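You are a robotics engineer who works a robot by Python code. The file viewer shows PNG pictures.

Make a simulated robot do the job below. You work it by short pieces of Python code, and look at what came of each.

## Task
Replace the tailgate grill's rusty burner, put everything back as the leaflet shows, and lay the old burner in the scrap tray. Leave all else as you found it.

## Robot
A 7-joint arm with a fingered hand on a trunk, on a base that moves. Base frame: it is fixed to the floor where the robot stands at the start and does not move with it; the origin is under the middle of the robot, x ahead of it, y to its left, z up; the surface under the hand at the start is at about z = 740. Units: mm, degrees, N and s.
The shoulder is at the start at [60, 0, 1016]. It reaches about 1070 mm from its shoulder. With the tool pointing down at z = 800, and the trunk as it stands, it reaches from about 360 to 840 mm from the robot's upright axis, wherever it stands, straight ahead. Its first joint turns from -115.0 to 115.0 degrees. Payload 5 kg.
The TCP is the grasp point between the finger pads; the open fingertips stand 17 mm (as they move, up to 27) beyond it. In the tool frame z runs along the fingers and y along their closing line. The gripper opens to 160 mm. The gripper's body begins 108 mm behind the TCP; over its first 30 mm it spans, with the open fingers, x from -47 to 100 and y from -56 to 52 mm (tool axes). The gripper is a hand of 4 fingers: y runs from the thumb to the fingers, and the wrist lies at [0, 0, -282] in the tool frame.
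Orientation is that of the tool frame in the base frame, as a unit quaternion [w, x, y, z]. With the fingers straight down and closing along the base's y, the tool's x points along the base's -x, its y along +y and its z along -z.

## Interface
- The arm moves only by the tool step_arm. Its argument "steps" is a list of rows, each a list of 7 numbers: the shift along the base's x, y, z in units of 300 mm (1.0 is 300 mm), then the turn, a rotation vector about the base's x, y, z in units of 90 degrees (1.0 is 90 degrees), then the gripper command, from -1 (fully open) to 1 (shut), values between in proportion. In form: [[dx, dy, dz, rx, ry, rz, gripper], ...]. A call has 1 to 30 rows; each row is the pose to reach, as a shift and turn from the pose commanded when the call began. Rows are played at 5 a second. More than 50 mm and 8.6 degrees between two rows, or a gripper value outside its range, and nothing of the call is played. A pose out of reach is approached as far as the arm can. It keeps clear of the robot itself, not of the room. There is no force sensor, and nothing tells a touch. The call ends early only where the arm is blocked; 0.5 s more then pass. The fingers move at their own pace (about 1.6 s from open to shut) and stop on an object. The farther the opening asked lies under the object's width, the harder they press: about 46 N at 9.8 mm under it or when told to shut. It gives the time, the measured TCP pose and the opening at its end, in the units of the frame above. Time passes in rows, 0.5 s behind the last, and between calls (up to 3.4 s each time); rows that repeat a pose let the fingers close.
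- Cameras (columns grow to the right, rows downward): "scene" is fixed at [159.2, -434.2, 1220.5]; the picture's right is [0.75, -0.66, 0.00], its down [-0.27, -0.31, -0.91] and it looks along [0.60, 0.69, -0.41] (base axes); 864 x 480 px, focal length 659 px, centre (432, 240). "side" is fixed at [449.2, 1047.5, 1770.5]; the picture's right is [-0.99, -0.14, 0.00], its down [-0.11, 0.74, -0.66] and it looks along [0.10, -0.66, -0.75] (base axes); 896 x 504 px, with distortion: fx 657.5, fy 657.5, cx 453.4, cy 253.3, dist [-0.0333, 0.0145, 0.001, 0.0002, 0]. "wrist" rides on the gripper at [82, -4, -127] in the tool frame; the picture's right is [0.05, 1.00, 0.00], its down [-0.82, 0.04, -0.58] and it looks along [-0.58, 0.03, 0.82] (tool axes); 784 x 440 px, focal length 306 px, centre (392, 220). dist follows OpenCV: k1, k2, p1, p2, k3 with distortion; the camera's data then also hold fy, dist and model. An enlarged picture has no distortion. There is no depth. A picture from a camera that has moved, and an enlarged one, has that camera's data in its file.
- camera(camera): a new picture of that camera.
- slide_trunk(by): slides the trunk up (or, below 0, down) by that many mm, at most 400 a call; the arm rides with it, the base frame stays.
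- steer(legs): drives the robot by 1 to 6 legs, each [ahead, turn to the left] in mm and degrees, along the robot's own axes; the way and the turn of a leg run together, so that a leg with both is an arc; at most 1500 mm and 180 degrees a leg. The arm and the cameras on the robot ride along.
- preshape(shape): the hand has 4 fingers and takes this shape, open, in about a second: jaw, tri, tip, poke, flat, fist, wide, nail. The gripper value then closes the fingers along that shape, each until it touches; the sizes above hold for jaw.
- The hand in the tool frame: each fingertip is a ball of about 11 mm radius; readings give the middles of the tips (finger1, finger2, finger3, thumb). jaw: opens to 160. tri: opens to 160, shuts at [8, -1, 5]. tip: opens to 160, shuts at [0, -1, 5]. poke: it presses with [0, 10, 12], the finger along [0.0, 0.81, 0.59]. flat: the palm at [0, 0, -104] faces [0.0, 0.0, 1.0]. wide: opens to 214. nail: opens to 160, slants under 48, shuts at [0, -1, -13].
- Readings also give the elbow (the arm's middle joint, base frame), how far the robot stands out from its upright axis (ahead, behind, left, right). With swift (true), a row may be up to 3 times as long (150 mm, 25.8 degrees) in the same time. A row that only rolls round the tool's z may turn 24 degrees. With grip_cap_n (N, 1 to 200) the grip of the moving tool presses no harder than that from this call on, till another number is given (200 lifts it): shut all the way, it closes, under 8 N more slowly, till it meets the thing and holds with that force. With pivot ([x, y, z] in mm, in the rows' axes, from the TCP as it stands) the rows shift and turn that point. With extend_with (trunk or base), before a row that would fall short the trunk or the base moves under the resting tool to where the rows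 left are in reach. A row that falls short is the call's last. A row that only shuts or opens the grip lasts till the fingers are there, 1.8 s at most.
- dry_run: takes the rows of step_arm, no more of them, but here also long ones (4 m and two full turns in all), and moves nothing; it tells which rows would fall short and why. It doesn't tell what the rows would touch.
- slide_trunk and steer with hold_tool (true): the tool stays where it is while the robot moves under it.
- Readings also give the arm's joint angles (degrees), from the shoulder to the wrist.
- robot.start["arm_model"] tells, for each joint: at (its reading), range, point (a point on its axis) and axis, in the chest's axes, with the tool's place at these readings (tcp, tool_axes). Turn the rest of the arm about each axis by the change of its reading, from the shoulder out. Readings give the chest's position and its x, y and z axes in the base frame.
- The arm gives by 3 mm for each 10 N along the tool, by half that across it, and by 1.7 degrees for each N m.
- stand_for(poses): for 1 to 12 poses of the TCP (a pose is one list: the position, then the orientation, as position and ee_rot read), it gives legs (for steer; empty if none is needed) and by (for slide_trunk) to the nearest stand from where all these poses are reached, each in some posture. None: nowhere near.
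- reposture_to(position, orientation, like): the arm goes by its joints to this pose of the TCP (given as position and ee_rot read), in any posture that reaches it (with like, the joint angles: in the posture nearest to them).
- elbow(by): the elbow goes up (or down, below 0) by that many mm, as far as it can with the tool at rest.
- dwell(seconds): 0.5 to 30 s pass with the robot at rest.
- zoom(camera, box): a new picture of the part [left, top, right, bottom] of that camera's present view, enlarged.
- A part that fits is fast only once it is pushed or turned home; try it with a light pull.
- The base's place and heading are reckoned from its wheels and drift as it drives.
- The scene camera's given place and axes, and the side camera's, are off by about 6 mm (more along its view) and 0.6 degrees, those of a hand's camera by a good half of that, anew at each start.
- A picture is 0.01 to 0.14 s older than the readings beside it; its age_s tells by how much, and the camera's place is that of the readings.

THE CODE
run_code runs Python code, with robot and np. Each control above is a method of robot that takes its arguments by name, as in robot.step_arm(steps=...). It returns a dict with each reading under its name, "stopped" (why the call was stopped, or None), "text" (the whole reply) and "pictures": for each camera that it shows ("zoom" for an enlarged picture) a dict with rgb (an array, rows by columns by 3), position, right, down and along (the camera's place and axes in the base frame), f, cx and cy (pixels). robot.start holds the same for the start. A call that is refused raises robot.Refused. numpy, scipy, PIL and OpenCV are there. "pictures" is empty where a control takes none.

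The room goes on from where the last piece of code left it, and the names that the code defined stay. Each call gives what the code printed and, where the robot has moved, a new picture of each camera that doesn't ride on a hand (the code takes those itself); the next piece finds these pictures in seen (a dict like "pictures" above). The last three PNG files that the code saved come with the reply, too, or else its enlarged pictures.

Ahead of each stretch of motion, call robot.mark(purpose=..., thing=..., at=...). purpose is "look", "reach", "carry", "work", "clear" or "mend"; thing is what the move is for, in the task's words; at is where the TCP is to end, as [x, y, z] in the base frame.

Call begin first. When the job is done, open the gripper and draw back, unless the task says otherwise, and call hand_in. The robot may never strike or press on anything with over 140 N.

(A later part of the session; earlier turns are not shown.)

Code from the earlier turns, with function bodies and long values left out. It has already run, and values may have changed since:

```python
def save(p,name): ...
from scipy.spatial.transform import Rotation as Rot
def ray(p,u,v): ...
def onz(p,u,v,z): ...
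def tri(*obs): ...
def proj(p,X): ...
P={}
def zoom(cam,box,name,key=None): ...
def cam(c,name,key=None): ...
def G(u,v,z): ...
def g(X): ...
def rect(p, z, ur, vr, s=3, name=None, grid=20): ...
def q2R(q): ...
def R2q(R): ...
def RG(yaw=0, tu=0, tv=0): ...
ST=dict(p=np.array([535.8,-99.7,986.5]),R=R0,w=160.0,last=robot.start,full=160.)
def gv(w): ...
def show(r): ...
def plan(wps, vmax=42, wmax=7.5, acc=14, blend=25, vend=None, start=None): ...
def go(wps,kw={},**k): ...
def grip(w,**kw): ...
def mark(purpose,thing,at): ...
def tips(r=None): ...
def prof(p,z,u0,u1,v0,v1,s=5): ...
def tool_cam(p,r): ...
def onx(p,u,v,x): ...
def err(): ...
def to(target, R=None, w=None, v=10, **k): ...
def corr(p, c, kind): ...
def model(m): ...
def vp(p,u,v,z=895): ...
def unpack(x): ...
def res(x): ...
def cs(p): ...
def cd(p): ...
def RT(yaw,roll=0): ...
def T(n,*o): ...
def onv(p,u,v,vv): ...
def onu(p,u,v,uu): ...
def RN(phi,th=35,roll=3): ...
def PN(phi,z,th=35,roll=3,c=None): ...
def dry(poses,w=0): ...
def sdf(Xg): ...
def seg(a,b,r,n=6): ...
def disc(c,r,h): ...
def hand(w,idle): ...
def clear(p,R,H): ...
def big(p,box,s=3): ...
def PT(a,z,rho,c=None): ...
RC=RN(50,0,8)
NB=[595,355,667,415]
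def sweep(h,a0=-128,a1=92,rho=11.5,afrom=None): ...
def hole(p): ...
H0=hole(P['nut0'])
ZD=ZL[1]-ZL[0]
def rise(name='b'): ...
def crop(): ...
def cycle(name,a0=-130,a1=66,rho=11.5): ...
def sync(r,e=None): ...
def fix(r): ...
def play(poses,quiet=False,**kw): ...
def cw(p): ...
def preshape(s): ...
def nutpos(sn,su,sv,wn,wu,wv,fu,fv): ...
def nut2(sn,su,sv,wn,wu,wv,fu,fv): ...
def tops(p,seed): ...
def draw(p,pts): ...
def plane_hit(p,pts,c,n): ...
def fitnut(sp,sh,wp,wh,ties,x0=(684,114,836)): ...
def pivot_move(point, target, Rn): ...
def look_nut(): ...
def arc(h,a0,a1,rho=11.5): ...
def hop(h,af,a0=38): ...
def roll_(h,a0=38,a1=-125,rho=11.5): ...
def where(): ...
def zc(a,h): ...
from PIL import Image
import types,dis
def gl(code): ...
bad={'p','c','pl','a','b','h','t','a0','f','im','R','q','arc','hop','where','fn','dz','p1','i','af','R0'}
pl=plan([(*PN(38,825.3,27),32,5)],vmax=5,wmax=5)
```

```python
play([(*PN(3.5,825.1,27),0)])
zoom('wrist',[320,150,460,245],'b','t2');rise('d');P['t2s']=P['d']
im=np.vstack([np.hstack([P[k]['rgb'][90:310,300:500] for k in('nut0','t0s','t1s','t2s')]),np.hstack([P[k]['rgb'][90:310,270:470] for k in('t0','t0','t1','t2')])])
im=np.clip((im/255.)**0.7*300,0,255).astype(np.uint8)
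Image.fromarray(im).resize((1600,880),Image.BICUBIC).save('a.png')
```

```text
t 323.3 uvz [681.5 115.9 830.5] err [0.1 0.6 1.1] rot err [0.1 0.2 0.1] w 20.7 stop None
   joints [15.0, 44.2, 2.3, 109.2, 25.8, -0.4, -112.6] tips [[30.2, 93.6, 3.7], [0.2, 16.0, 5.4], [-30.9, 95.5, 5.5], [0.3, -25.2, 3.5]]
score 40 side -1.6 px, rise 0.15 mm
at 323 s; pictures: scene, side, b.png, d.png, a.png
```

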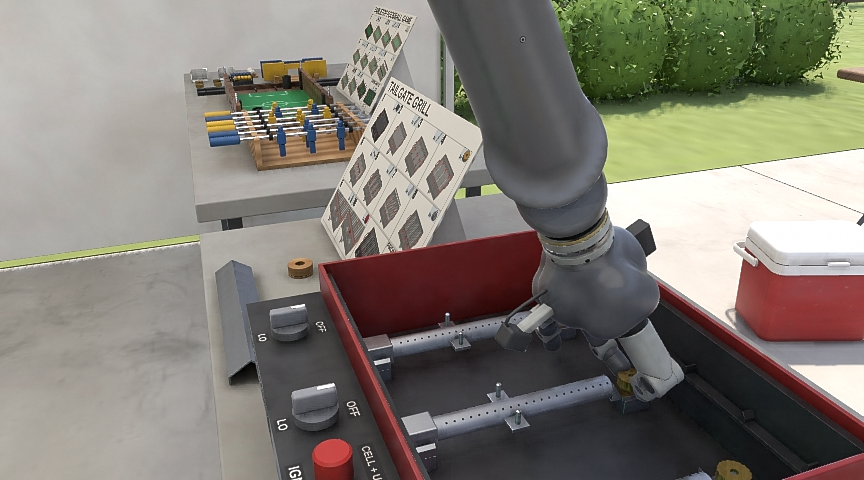

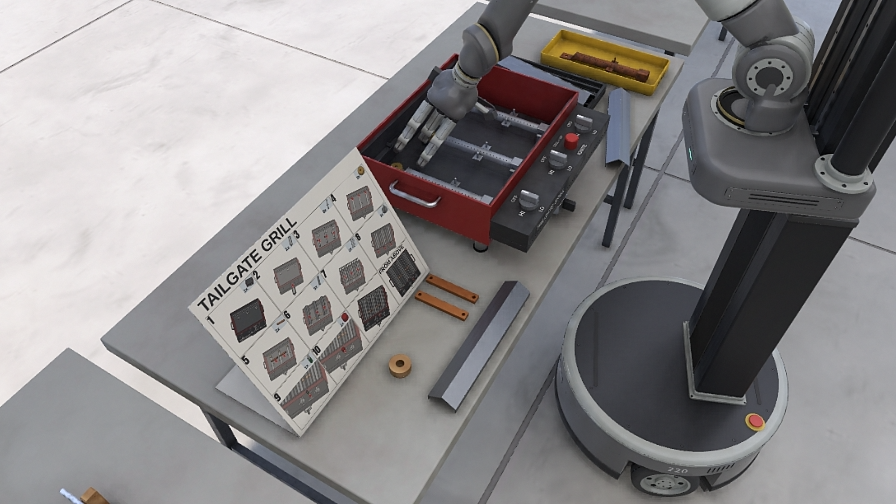

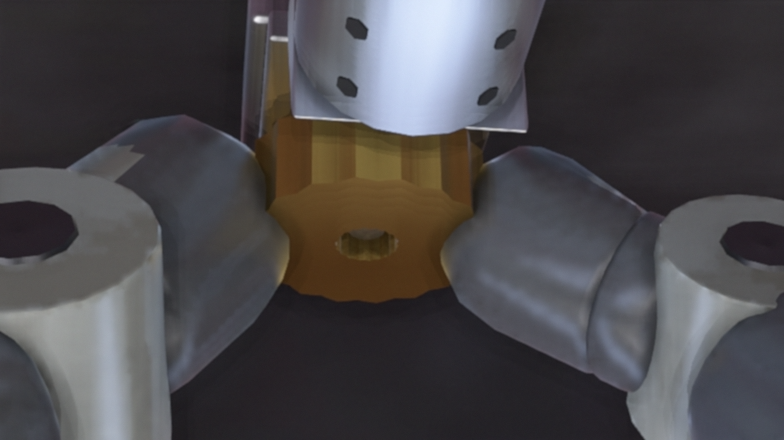

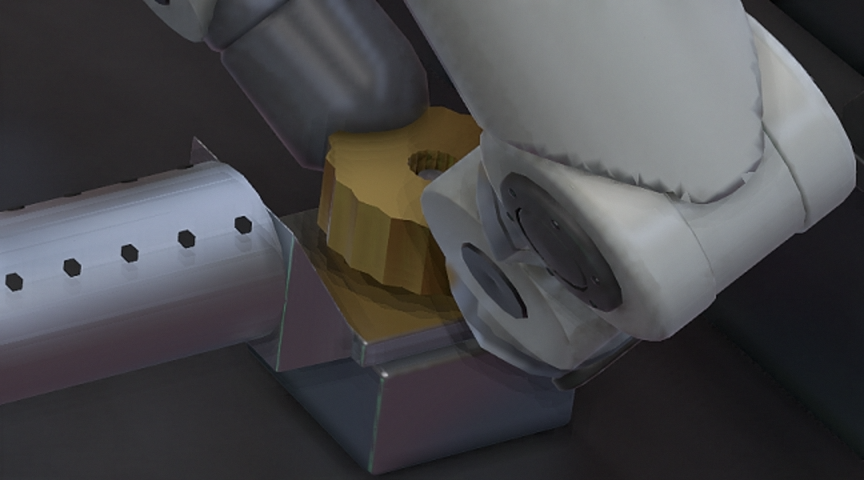

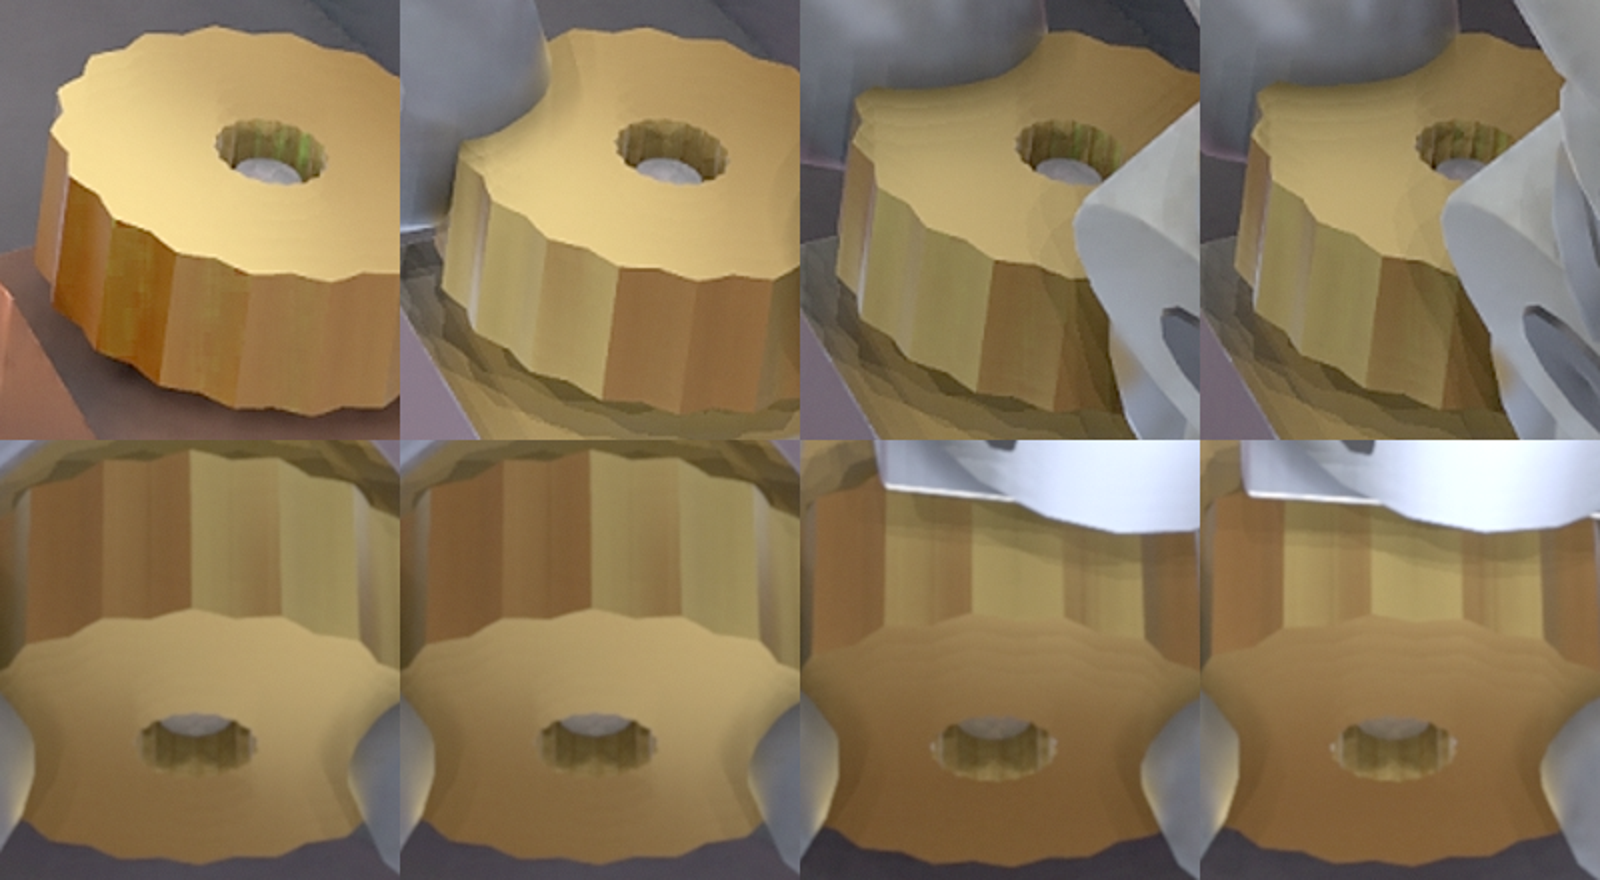

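```python
pl=[(*PN(3.5,825.3,27),32)]+[(*PN(f,825.3,27),32) for f in (10,18,26,33,37)]+[(*PN(37,824.9,27),32),(*PN(37,824.9,27),0)]
play(pl,quiet=True);zoom('wrist',[320,150,460,245],'b','t0');zoom('scene',NB,'d','t0s')
play([(*PN(f,824.9,27),0) for f in (32,26,21)]);zoom('wrist',[320,150,460,245],'b','t1');rise('d');P['t1s']=P['d']
def cmp(ks,kw):
    im=np.vstack([np.hstack([P[k]['rgb'][90:310,300:500] for k in ks]),np.hstack([P[k]['rgb'][90:310,270:470] for k in kw])])
    im=np.clip((im/255.)**0.7*300,0,255).astype(np.uint8)
    Image.fromarray(im).resize((400*len(ks),880),Image.BICUBIC).save('a.png')
cmp(('t2s','t0s','t1s'),('t2','t0','t1'))
```

```text
t 329.1 uvz [678.9 114.8 831.9] err [-2.   0.2  2.7] rot err [-0.2  0.5  0.3] w 20.6 stop None
   joints [29.9, 45.9, 15.5, 107.7, 17.2, 4.4, -131.4] tips [[30.0, 95.1, 4.9], [0.1, 13.7, 5.4], [-29.9, 95.2, 4.1], [0.3, -25.2, 3.5]]
score 67 side 0.6 px, rise -0.08 mm
at 329 s; pictures: scene, side, b.png, d.png, a.png
```

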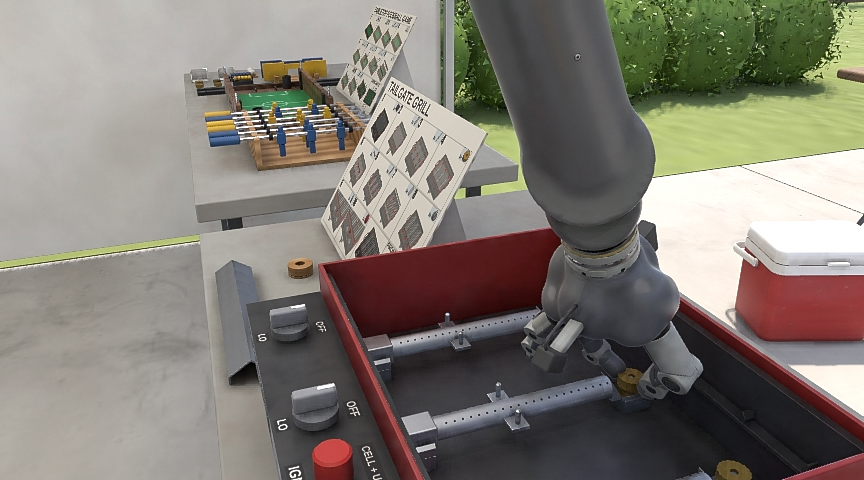

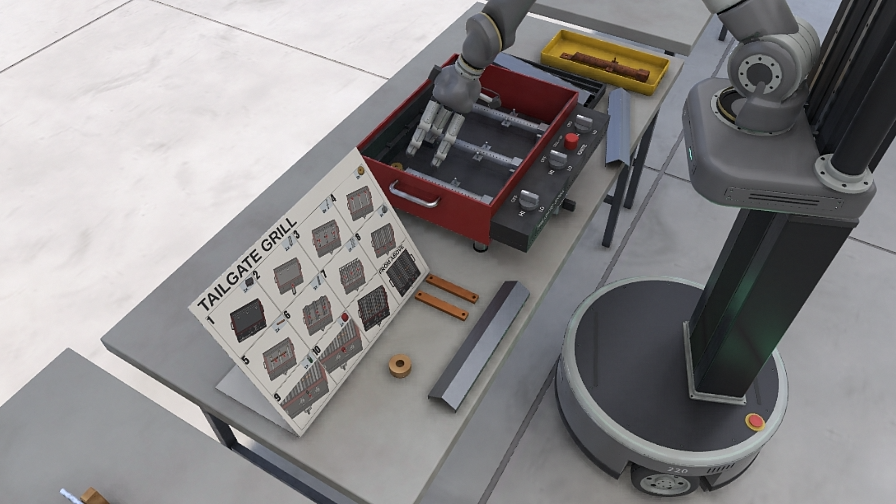

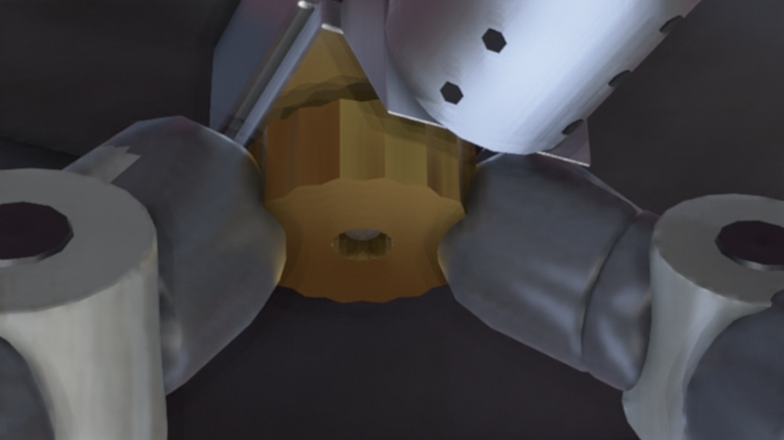

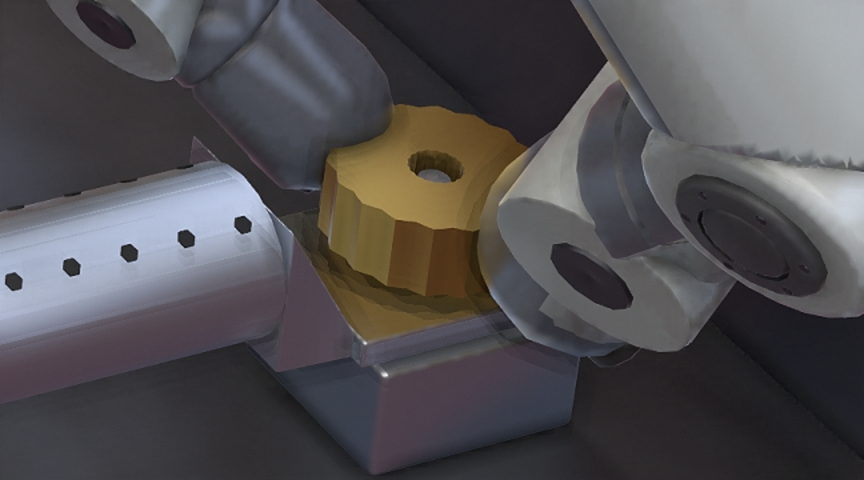

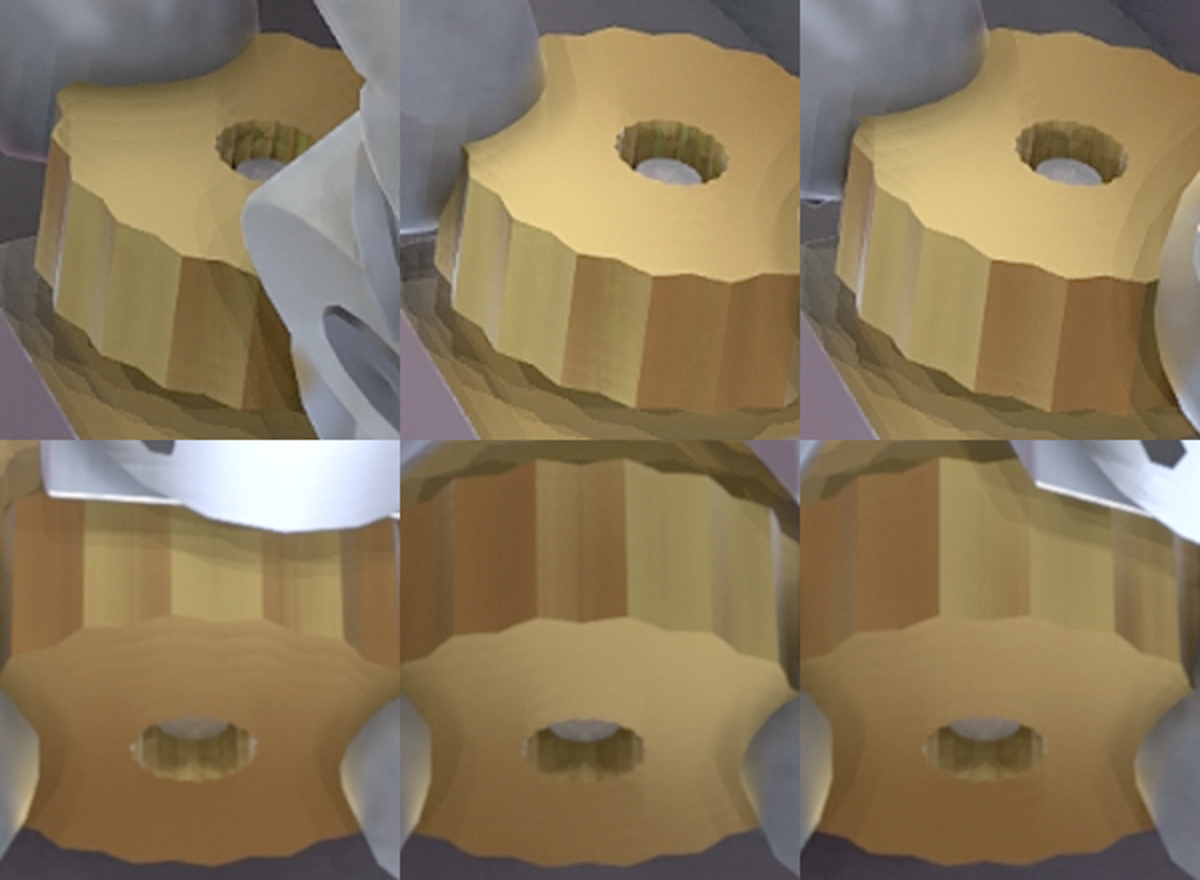

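```python
play([(*PN(f,824.9,27),0) for f in (16,10,5)]);zoom('wrist',[320,150,460,245],'b','t2');rise('d');P['t2s']=P['d']
cmp(('t0s','t1s','t2s'),('t0','t1','t2'))
```

```text
t 330.1 uvz [681.  117.1 830.6] err [-0.3  1.9  1.4] rot err [0.4 0.3 0.2] w 20.5 stop None
   joints [17.0, 44.1, 4.2, 109.4, 28.1, -0.3, -117.5] tips [[30.0, 95.1, 4.9], [0.1, 13.7, 5.4], [-29.9, 95.2, 4.1], [-0.1, -26.2, 3.0]]
score 39 side -2.1 px, rise 0.15 mm
at 330 s; pictures: scene, side, b.png, d.png, a.png
```

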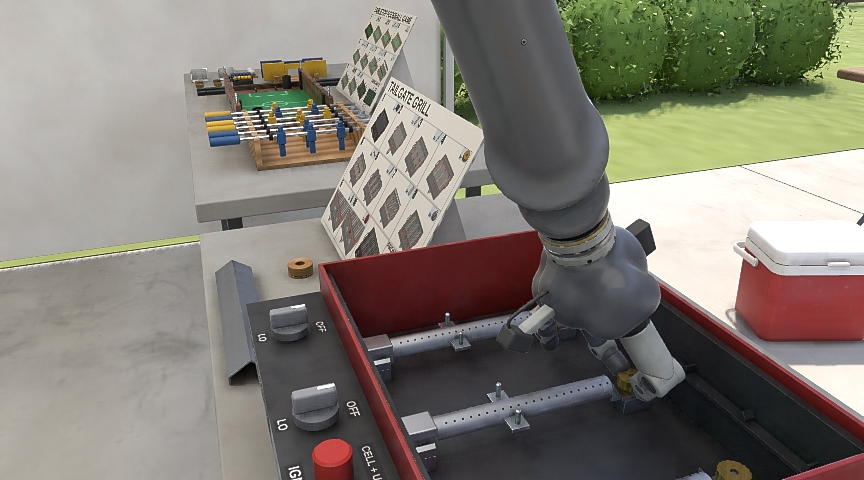

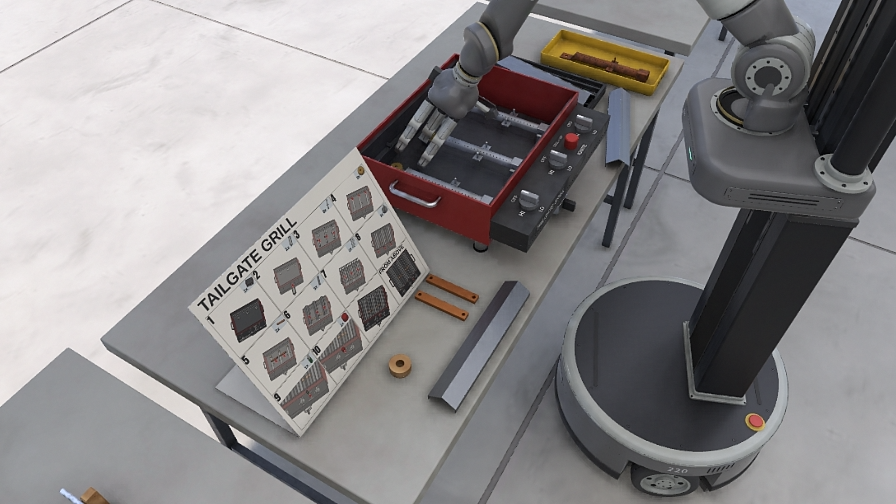

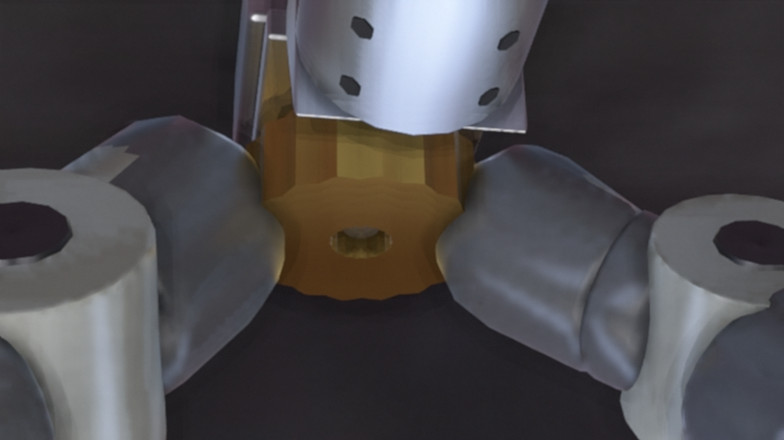

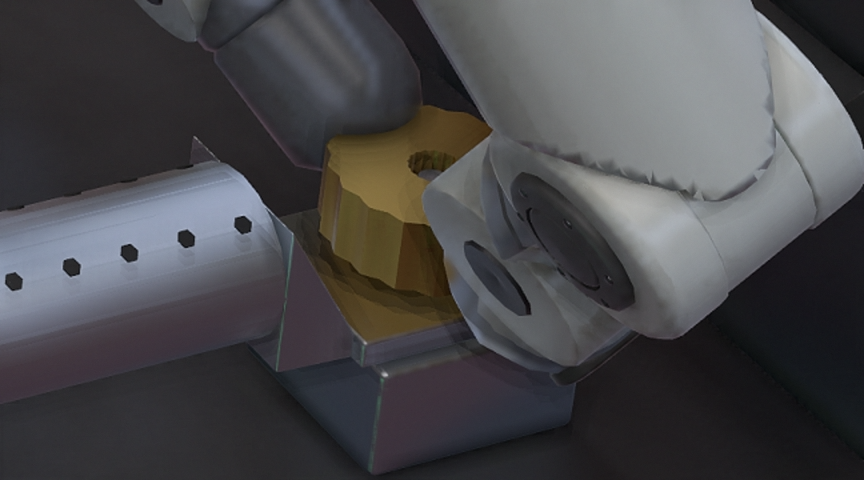

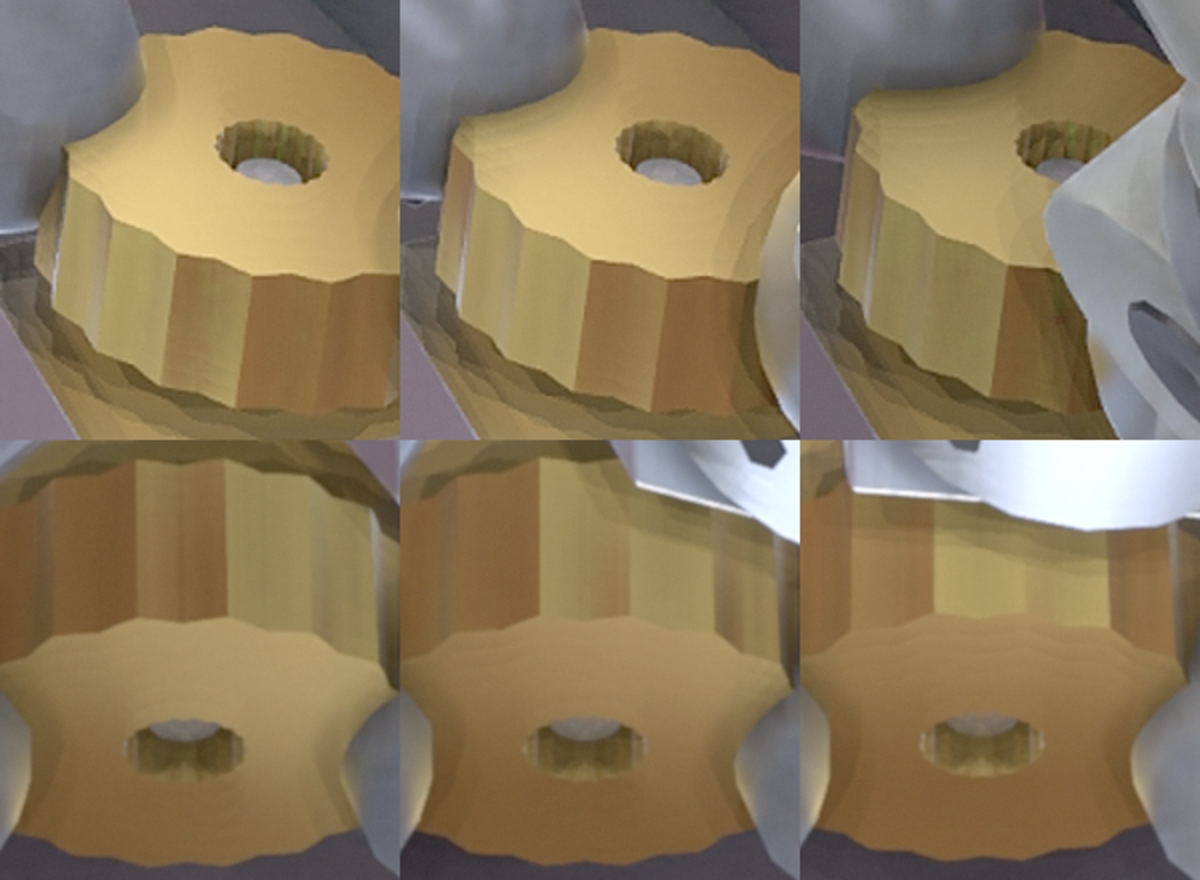

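```python
def stroke(z=824.9):
    pl=[(*PN(5,z+0.4,27),30)]+[(*PN(f,z+0.4,27),30) for f in (13,21,29,37)]+[(*PN(40,z,27),30),(*PN(40,z,27),0)]
    play(pl,quiet=True);zoom('wrist',[320,150,460,245],'b','t0');zoom('scene',NB,'d','t0s')
    play([(*PN(f,z,27),0) for f in (35,28,20,12,5)]);zoom('wrist',[320,150,460,245],'b','t1');zoom('scene',NB,'d','t1s')
    print('rise at grip',(hole(P['t0s'])[2]-H0[2])/ZD[1])
    cmp(('nut0','t0s','t1s'),('t0','t0','t1'))
stroke()
```

```text
t 335.3 uvz [687.7 120.6 839.7] err [ 6.4  5.3 10.5] rot err [-0.1 -0.9  0.9] w 13.6 stop None
   joints [16.2, 43.5, 3.8, 109.2, 23.7, -0.7, -113.2] tips [[29.8, 94.9, 5.1], [-0.1, 5.5, 3.2], [-30.2, 98.3, 3.9], [0.1, -16.6, 0.3]]
rise at grip -0.07502099214901307
at 335 s; pictures: scene, side, b.png, d.png, a.png
```

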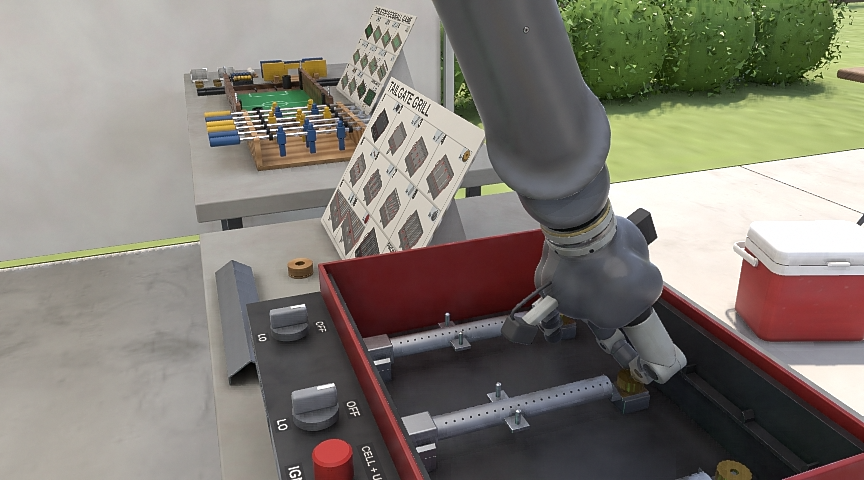

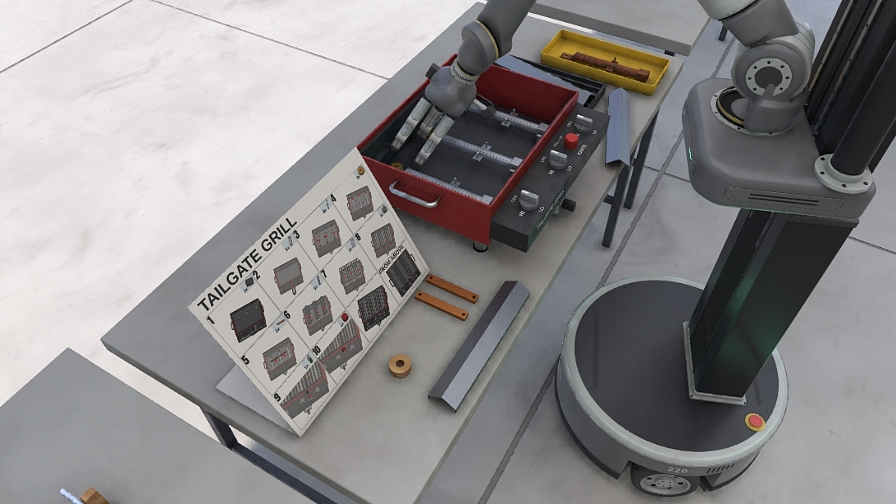

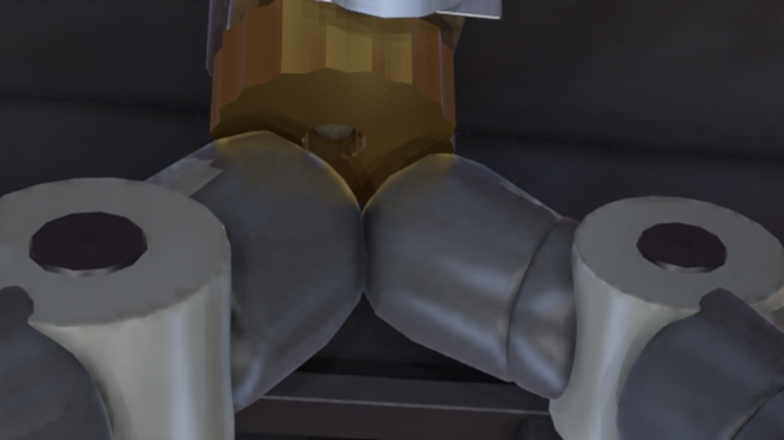

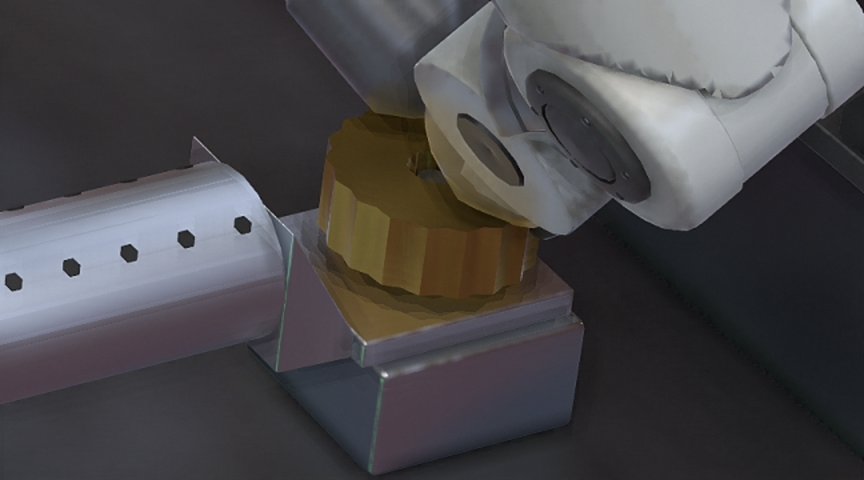

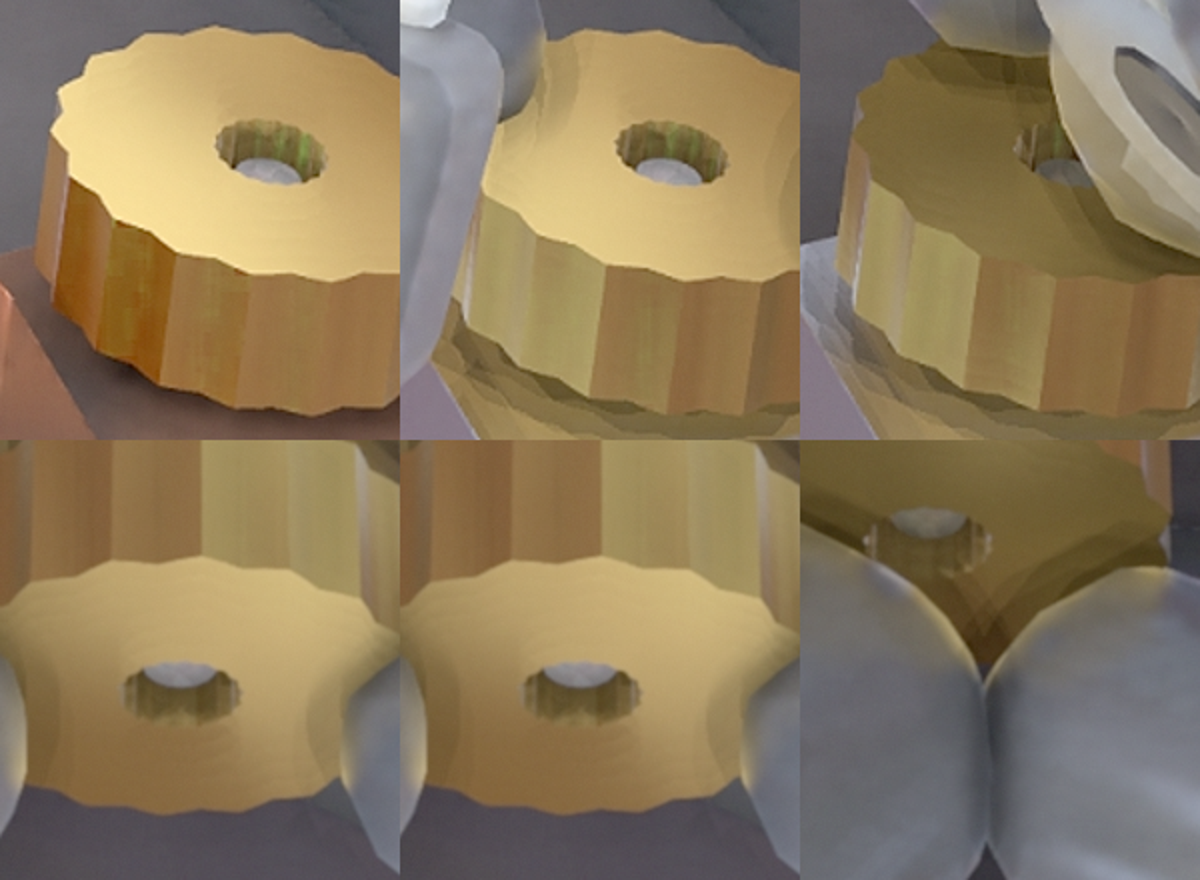

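```python
mark('mend','thumb nut',PN(12,824.3,27)[0])
pl=[(*PN(5,830,27),32),(*PN(12,827,27),32),(*PN(19,825,27),32),(*PN(24,824.3,27),32),(*PN(24,824.3,27),0)]
play(pl);zoom('wrist',[320,150,460,245],'b','t0');zoom('scene',NB,'d','t0s')
mark('work','thumb nut',PN(12,824.3,27)[0])
play([(*PN(f,824.3,27),0) for f in (20,16,12)]);zoom('wrist',[320,150,460,245],'b','t1');zoom('scene',NB,'d','t1s')
cmp(('nut0','t0s','t1s'),('t0','t0','t1'))
```

```text
t 337.6 uvz [679.5 110.8 842.7] err [-1.4 -3.6 14.1] rot err [-0.5 -0.4 -0.1] w 8.3 stop None
   joints [32.5, 45.2, 17.8, 108.0, 8.8, 5.3, -127.4] tips [[29.9, 120.9, -12.0], [-0.3, 15.0, 5.9], [-29.9, 120.8, -10.8], [-0.6, -12.8, 1.3]]
t 338.7 uvz [680.7 113.7 842.3] err [-0.4 -1.3 13.7] rot err [-0.7 -0.4  0.2] w 5.5 stop None
   joints [22.0, 43.3, 8.4, 109.4, 16.9, 1.3, -116.7] tips [[30.0, 116.0, -8.2], [0.0, 14.4, 5.5], [-30.6, 115.2, -6.2], [0.6, -11.1, 2.9]]
at 339 s; pictures: scene, side, b.png, d.png, a.png
```

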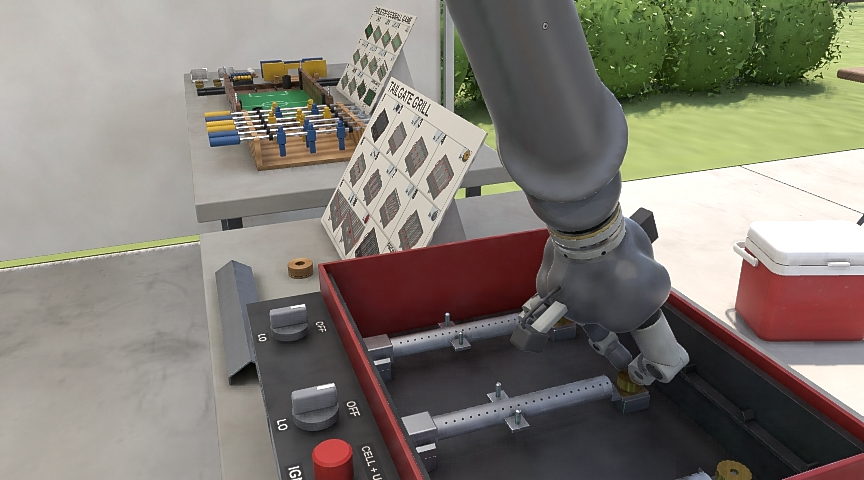

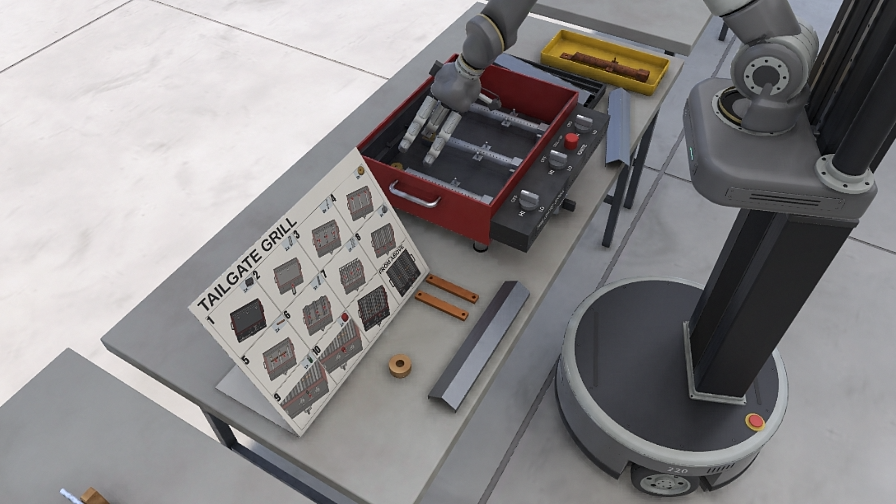

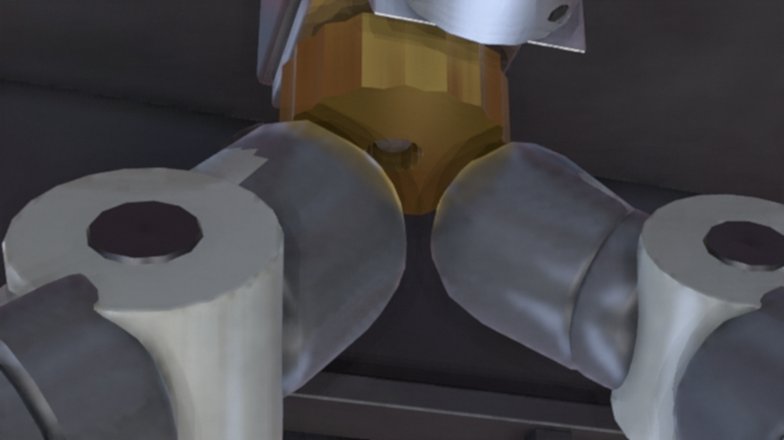

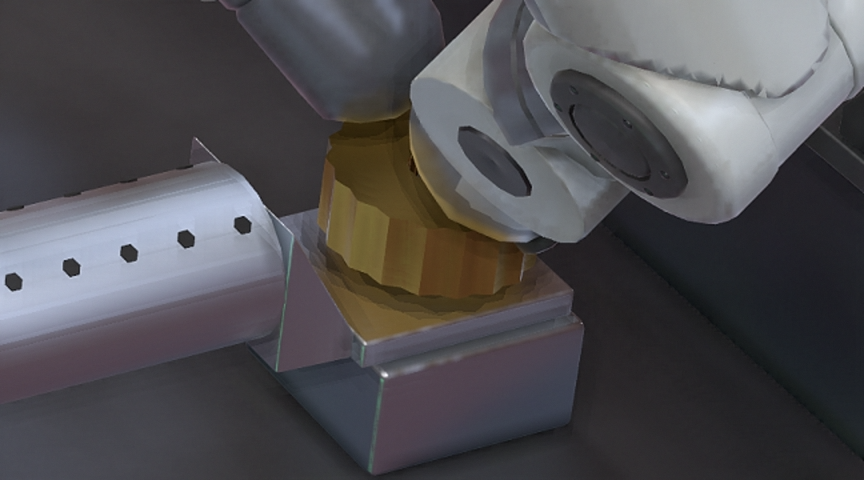

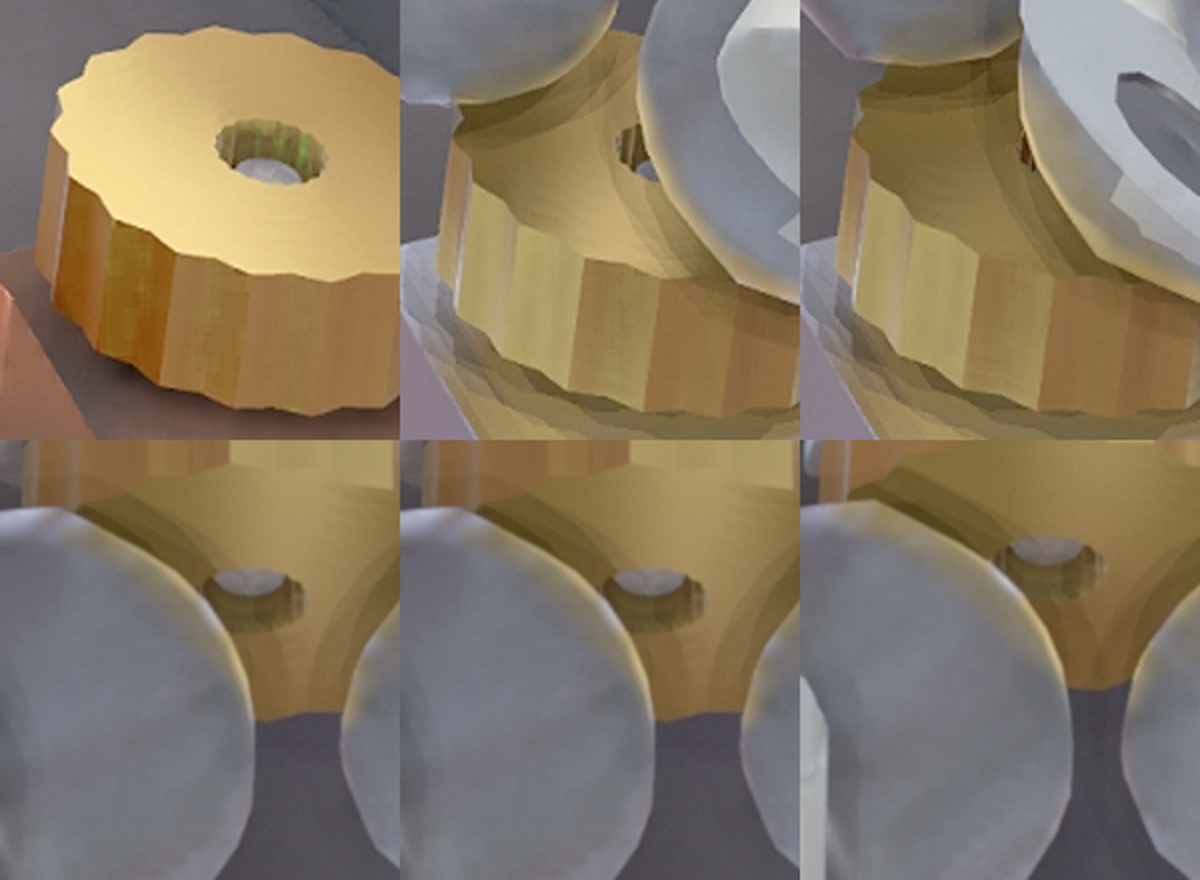

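```python
mark('mend','thumb nut',PN(26,824.5,27)[0])
pl=[(*PN(12,838,27),34),(*PN(16,843,27),34),(*PN(21,842,27),34),(*PN(26,836,27),34),(*PN(26,828,27),34),(*PN(26,824.3,27),34)]
r=play(pl);print(tips())
if r['position'][2]-ST['p'][2]<4:
    grip(0);zoom('wrist',[320,150,460,245],'b','t0');zoom('scene',NB,'d','t0s');print(tips())
```

```text
t 341.0 uvz [679.3 115.4 830.7] err [-1.6  1.1  2.1] rot err [-0.1  0.1 -0.1] w 36.0 stop None
   joints [34.4, 47.0, 19.9, 107.3, 6.3, 5.5, -127.9] tips [[29.7, 125.1, -15.2], [0.3, 28.7, 5.4], [-29.8, 118.4, -8.8], [0.0, -29.3, 3.6]]
[[592.5 211.2 836.5]
 [668.  142.1 827.1]
 [645.8 230.  857.4]
 [694.1  90.2 826.2]]
t 343.5 uvz [677.7 116.5 831. ] err [-3.2  2.1  2.4] rot err [-0.1  0.1 -0.1] w 20.3 stop None
   joints [34.5, 47.1, 20.0, 107.3, 6.2, 5.6, -128.0] tips [[30.1, 102.4, 1.0], [-0.2, 12.9, 5.3], [-29.0, 102.6, 1.3], [-0.3, -26.4, 3.0]]
[[607.1 195.9 821.2]
 [674.  129.3 827. ]
 [654.6 219.2 847.6]
 [691.2  93.9 827.3]]
at 343 s; pictures: scene, side, b.png, d.png
```

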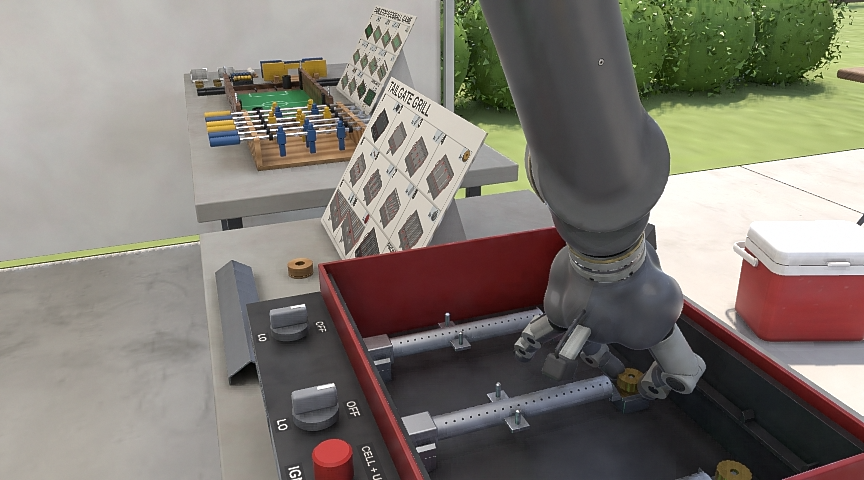

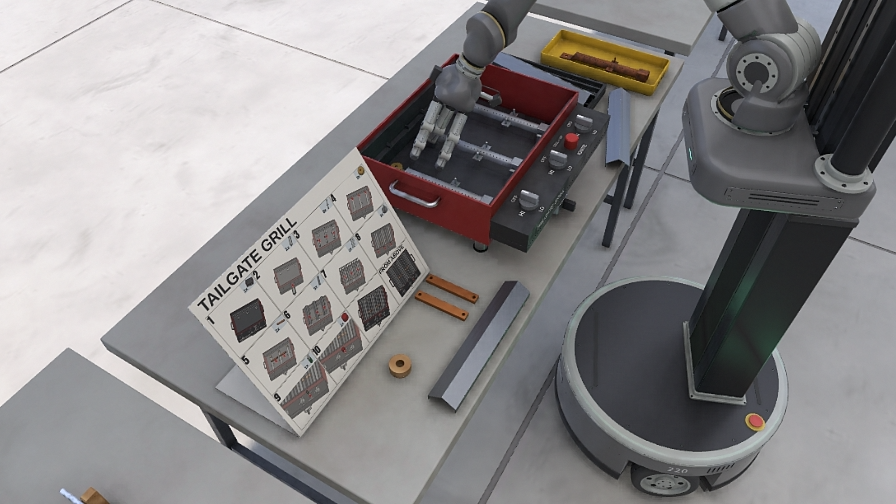

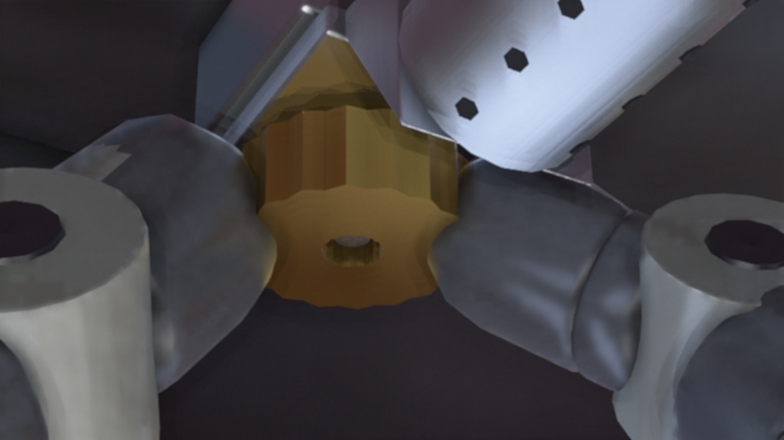

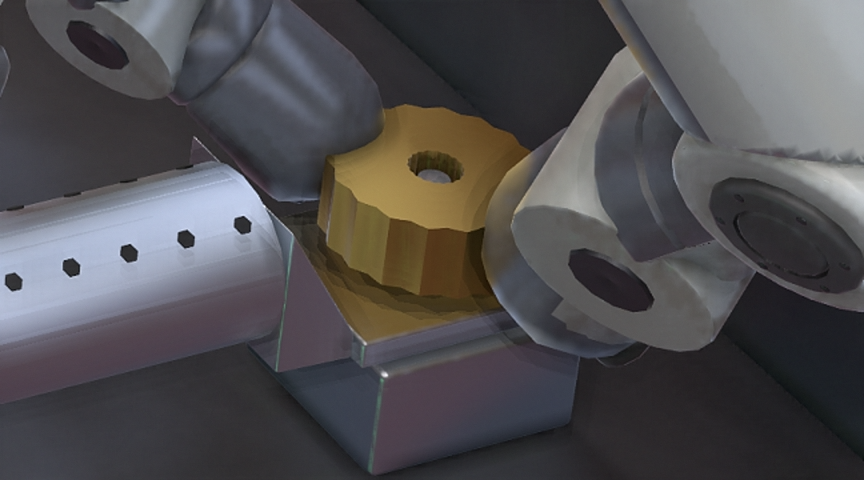

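```python
mark('work','thumb nut',PN(13,824.3,27)[0])
play([(*PN(f,824.3,27),0) for f in (22,17,13)]);zoom('wrist',[320,150,460,245],'b','t1');zoom('scene',NB,'d','t1s')
print('rise',(hole(P['t0s'])[2]-H0[2])/ZD[1],(hole(P['t1s'])[2]-H0[2])/ZD[1])
cmp(('nut0','t0s','t1s'),('t0','t0','t1'))
```

```text
t 344.5 uvz [678.5 117.8 830.9] err [-2.6  2.9  2.3] rot err [0.  0.3 0.4] w 20.3 stop None
   joints [24.3, 44.8, 10.9, 109.1, 14.6, 0.9, -116.5] tips [[29.2, 95.3, 4.7], [-0.2, 12.9, 5.3], [-29.4, 99.2, 2.8], [0.2, -27.0, 2.9]]
rise -0.15004198429802615 -0.15004198429802615
at 345 s; pictures: scene, side, b.png, d.png, a.png
```

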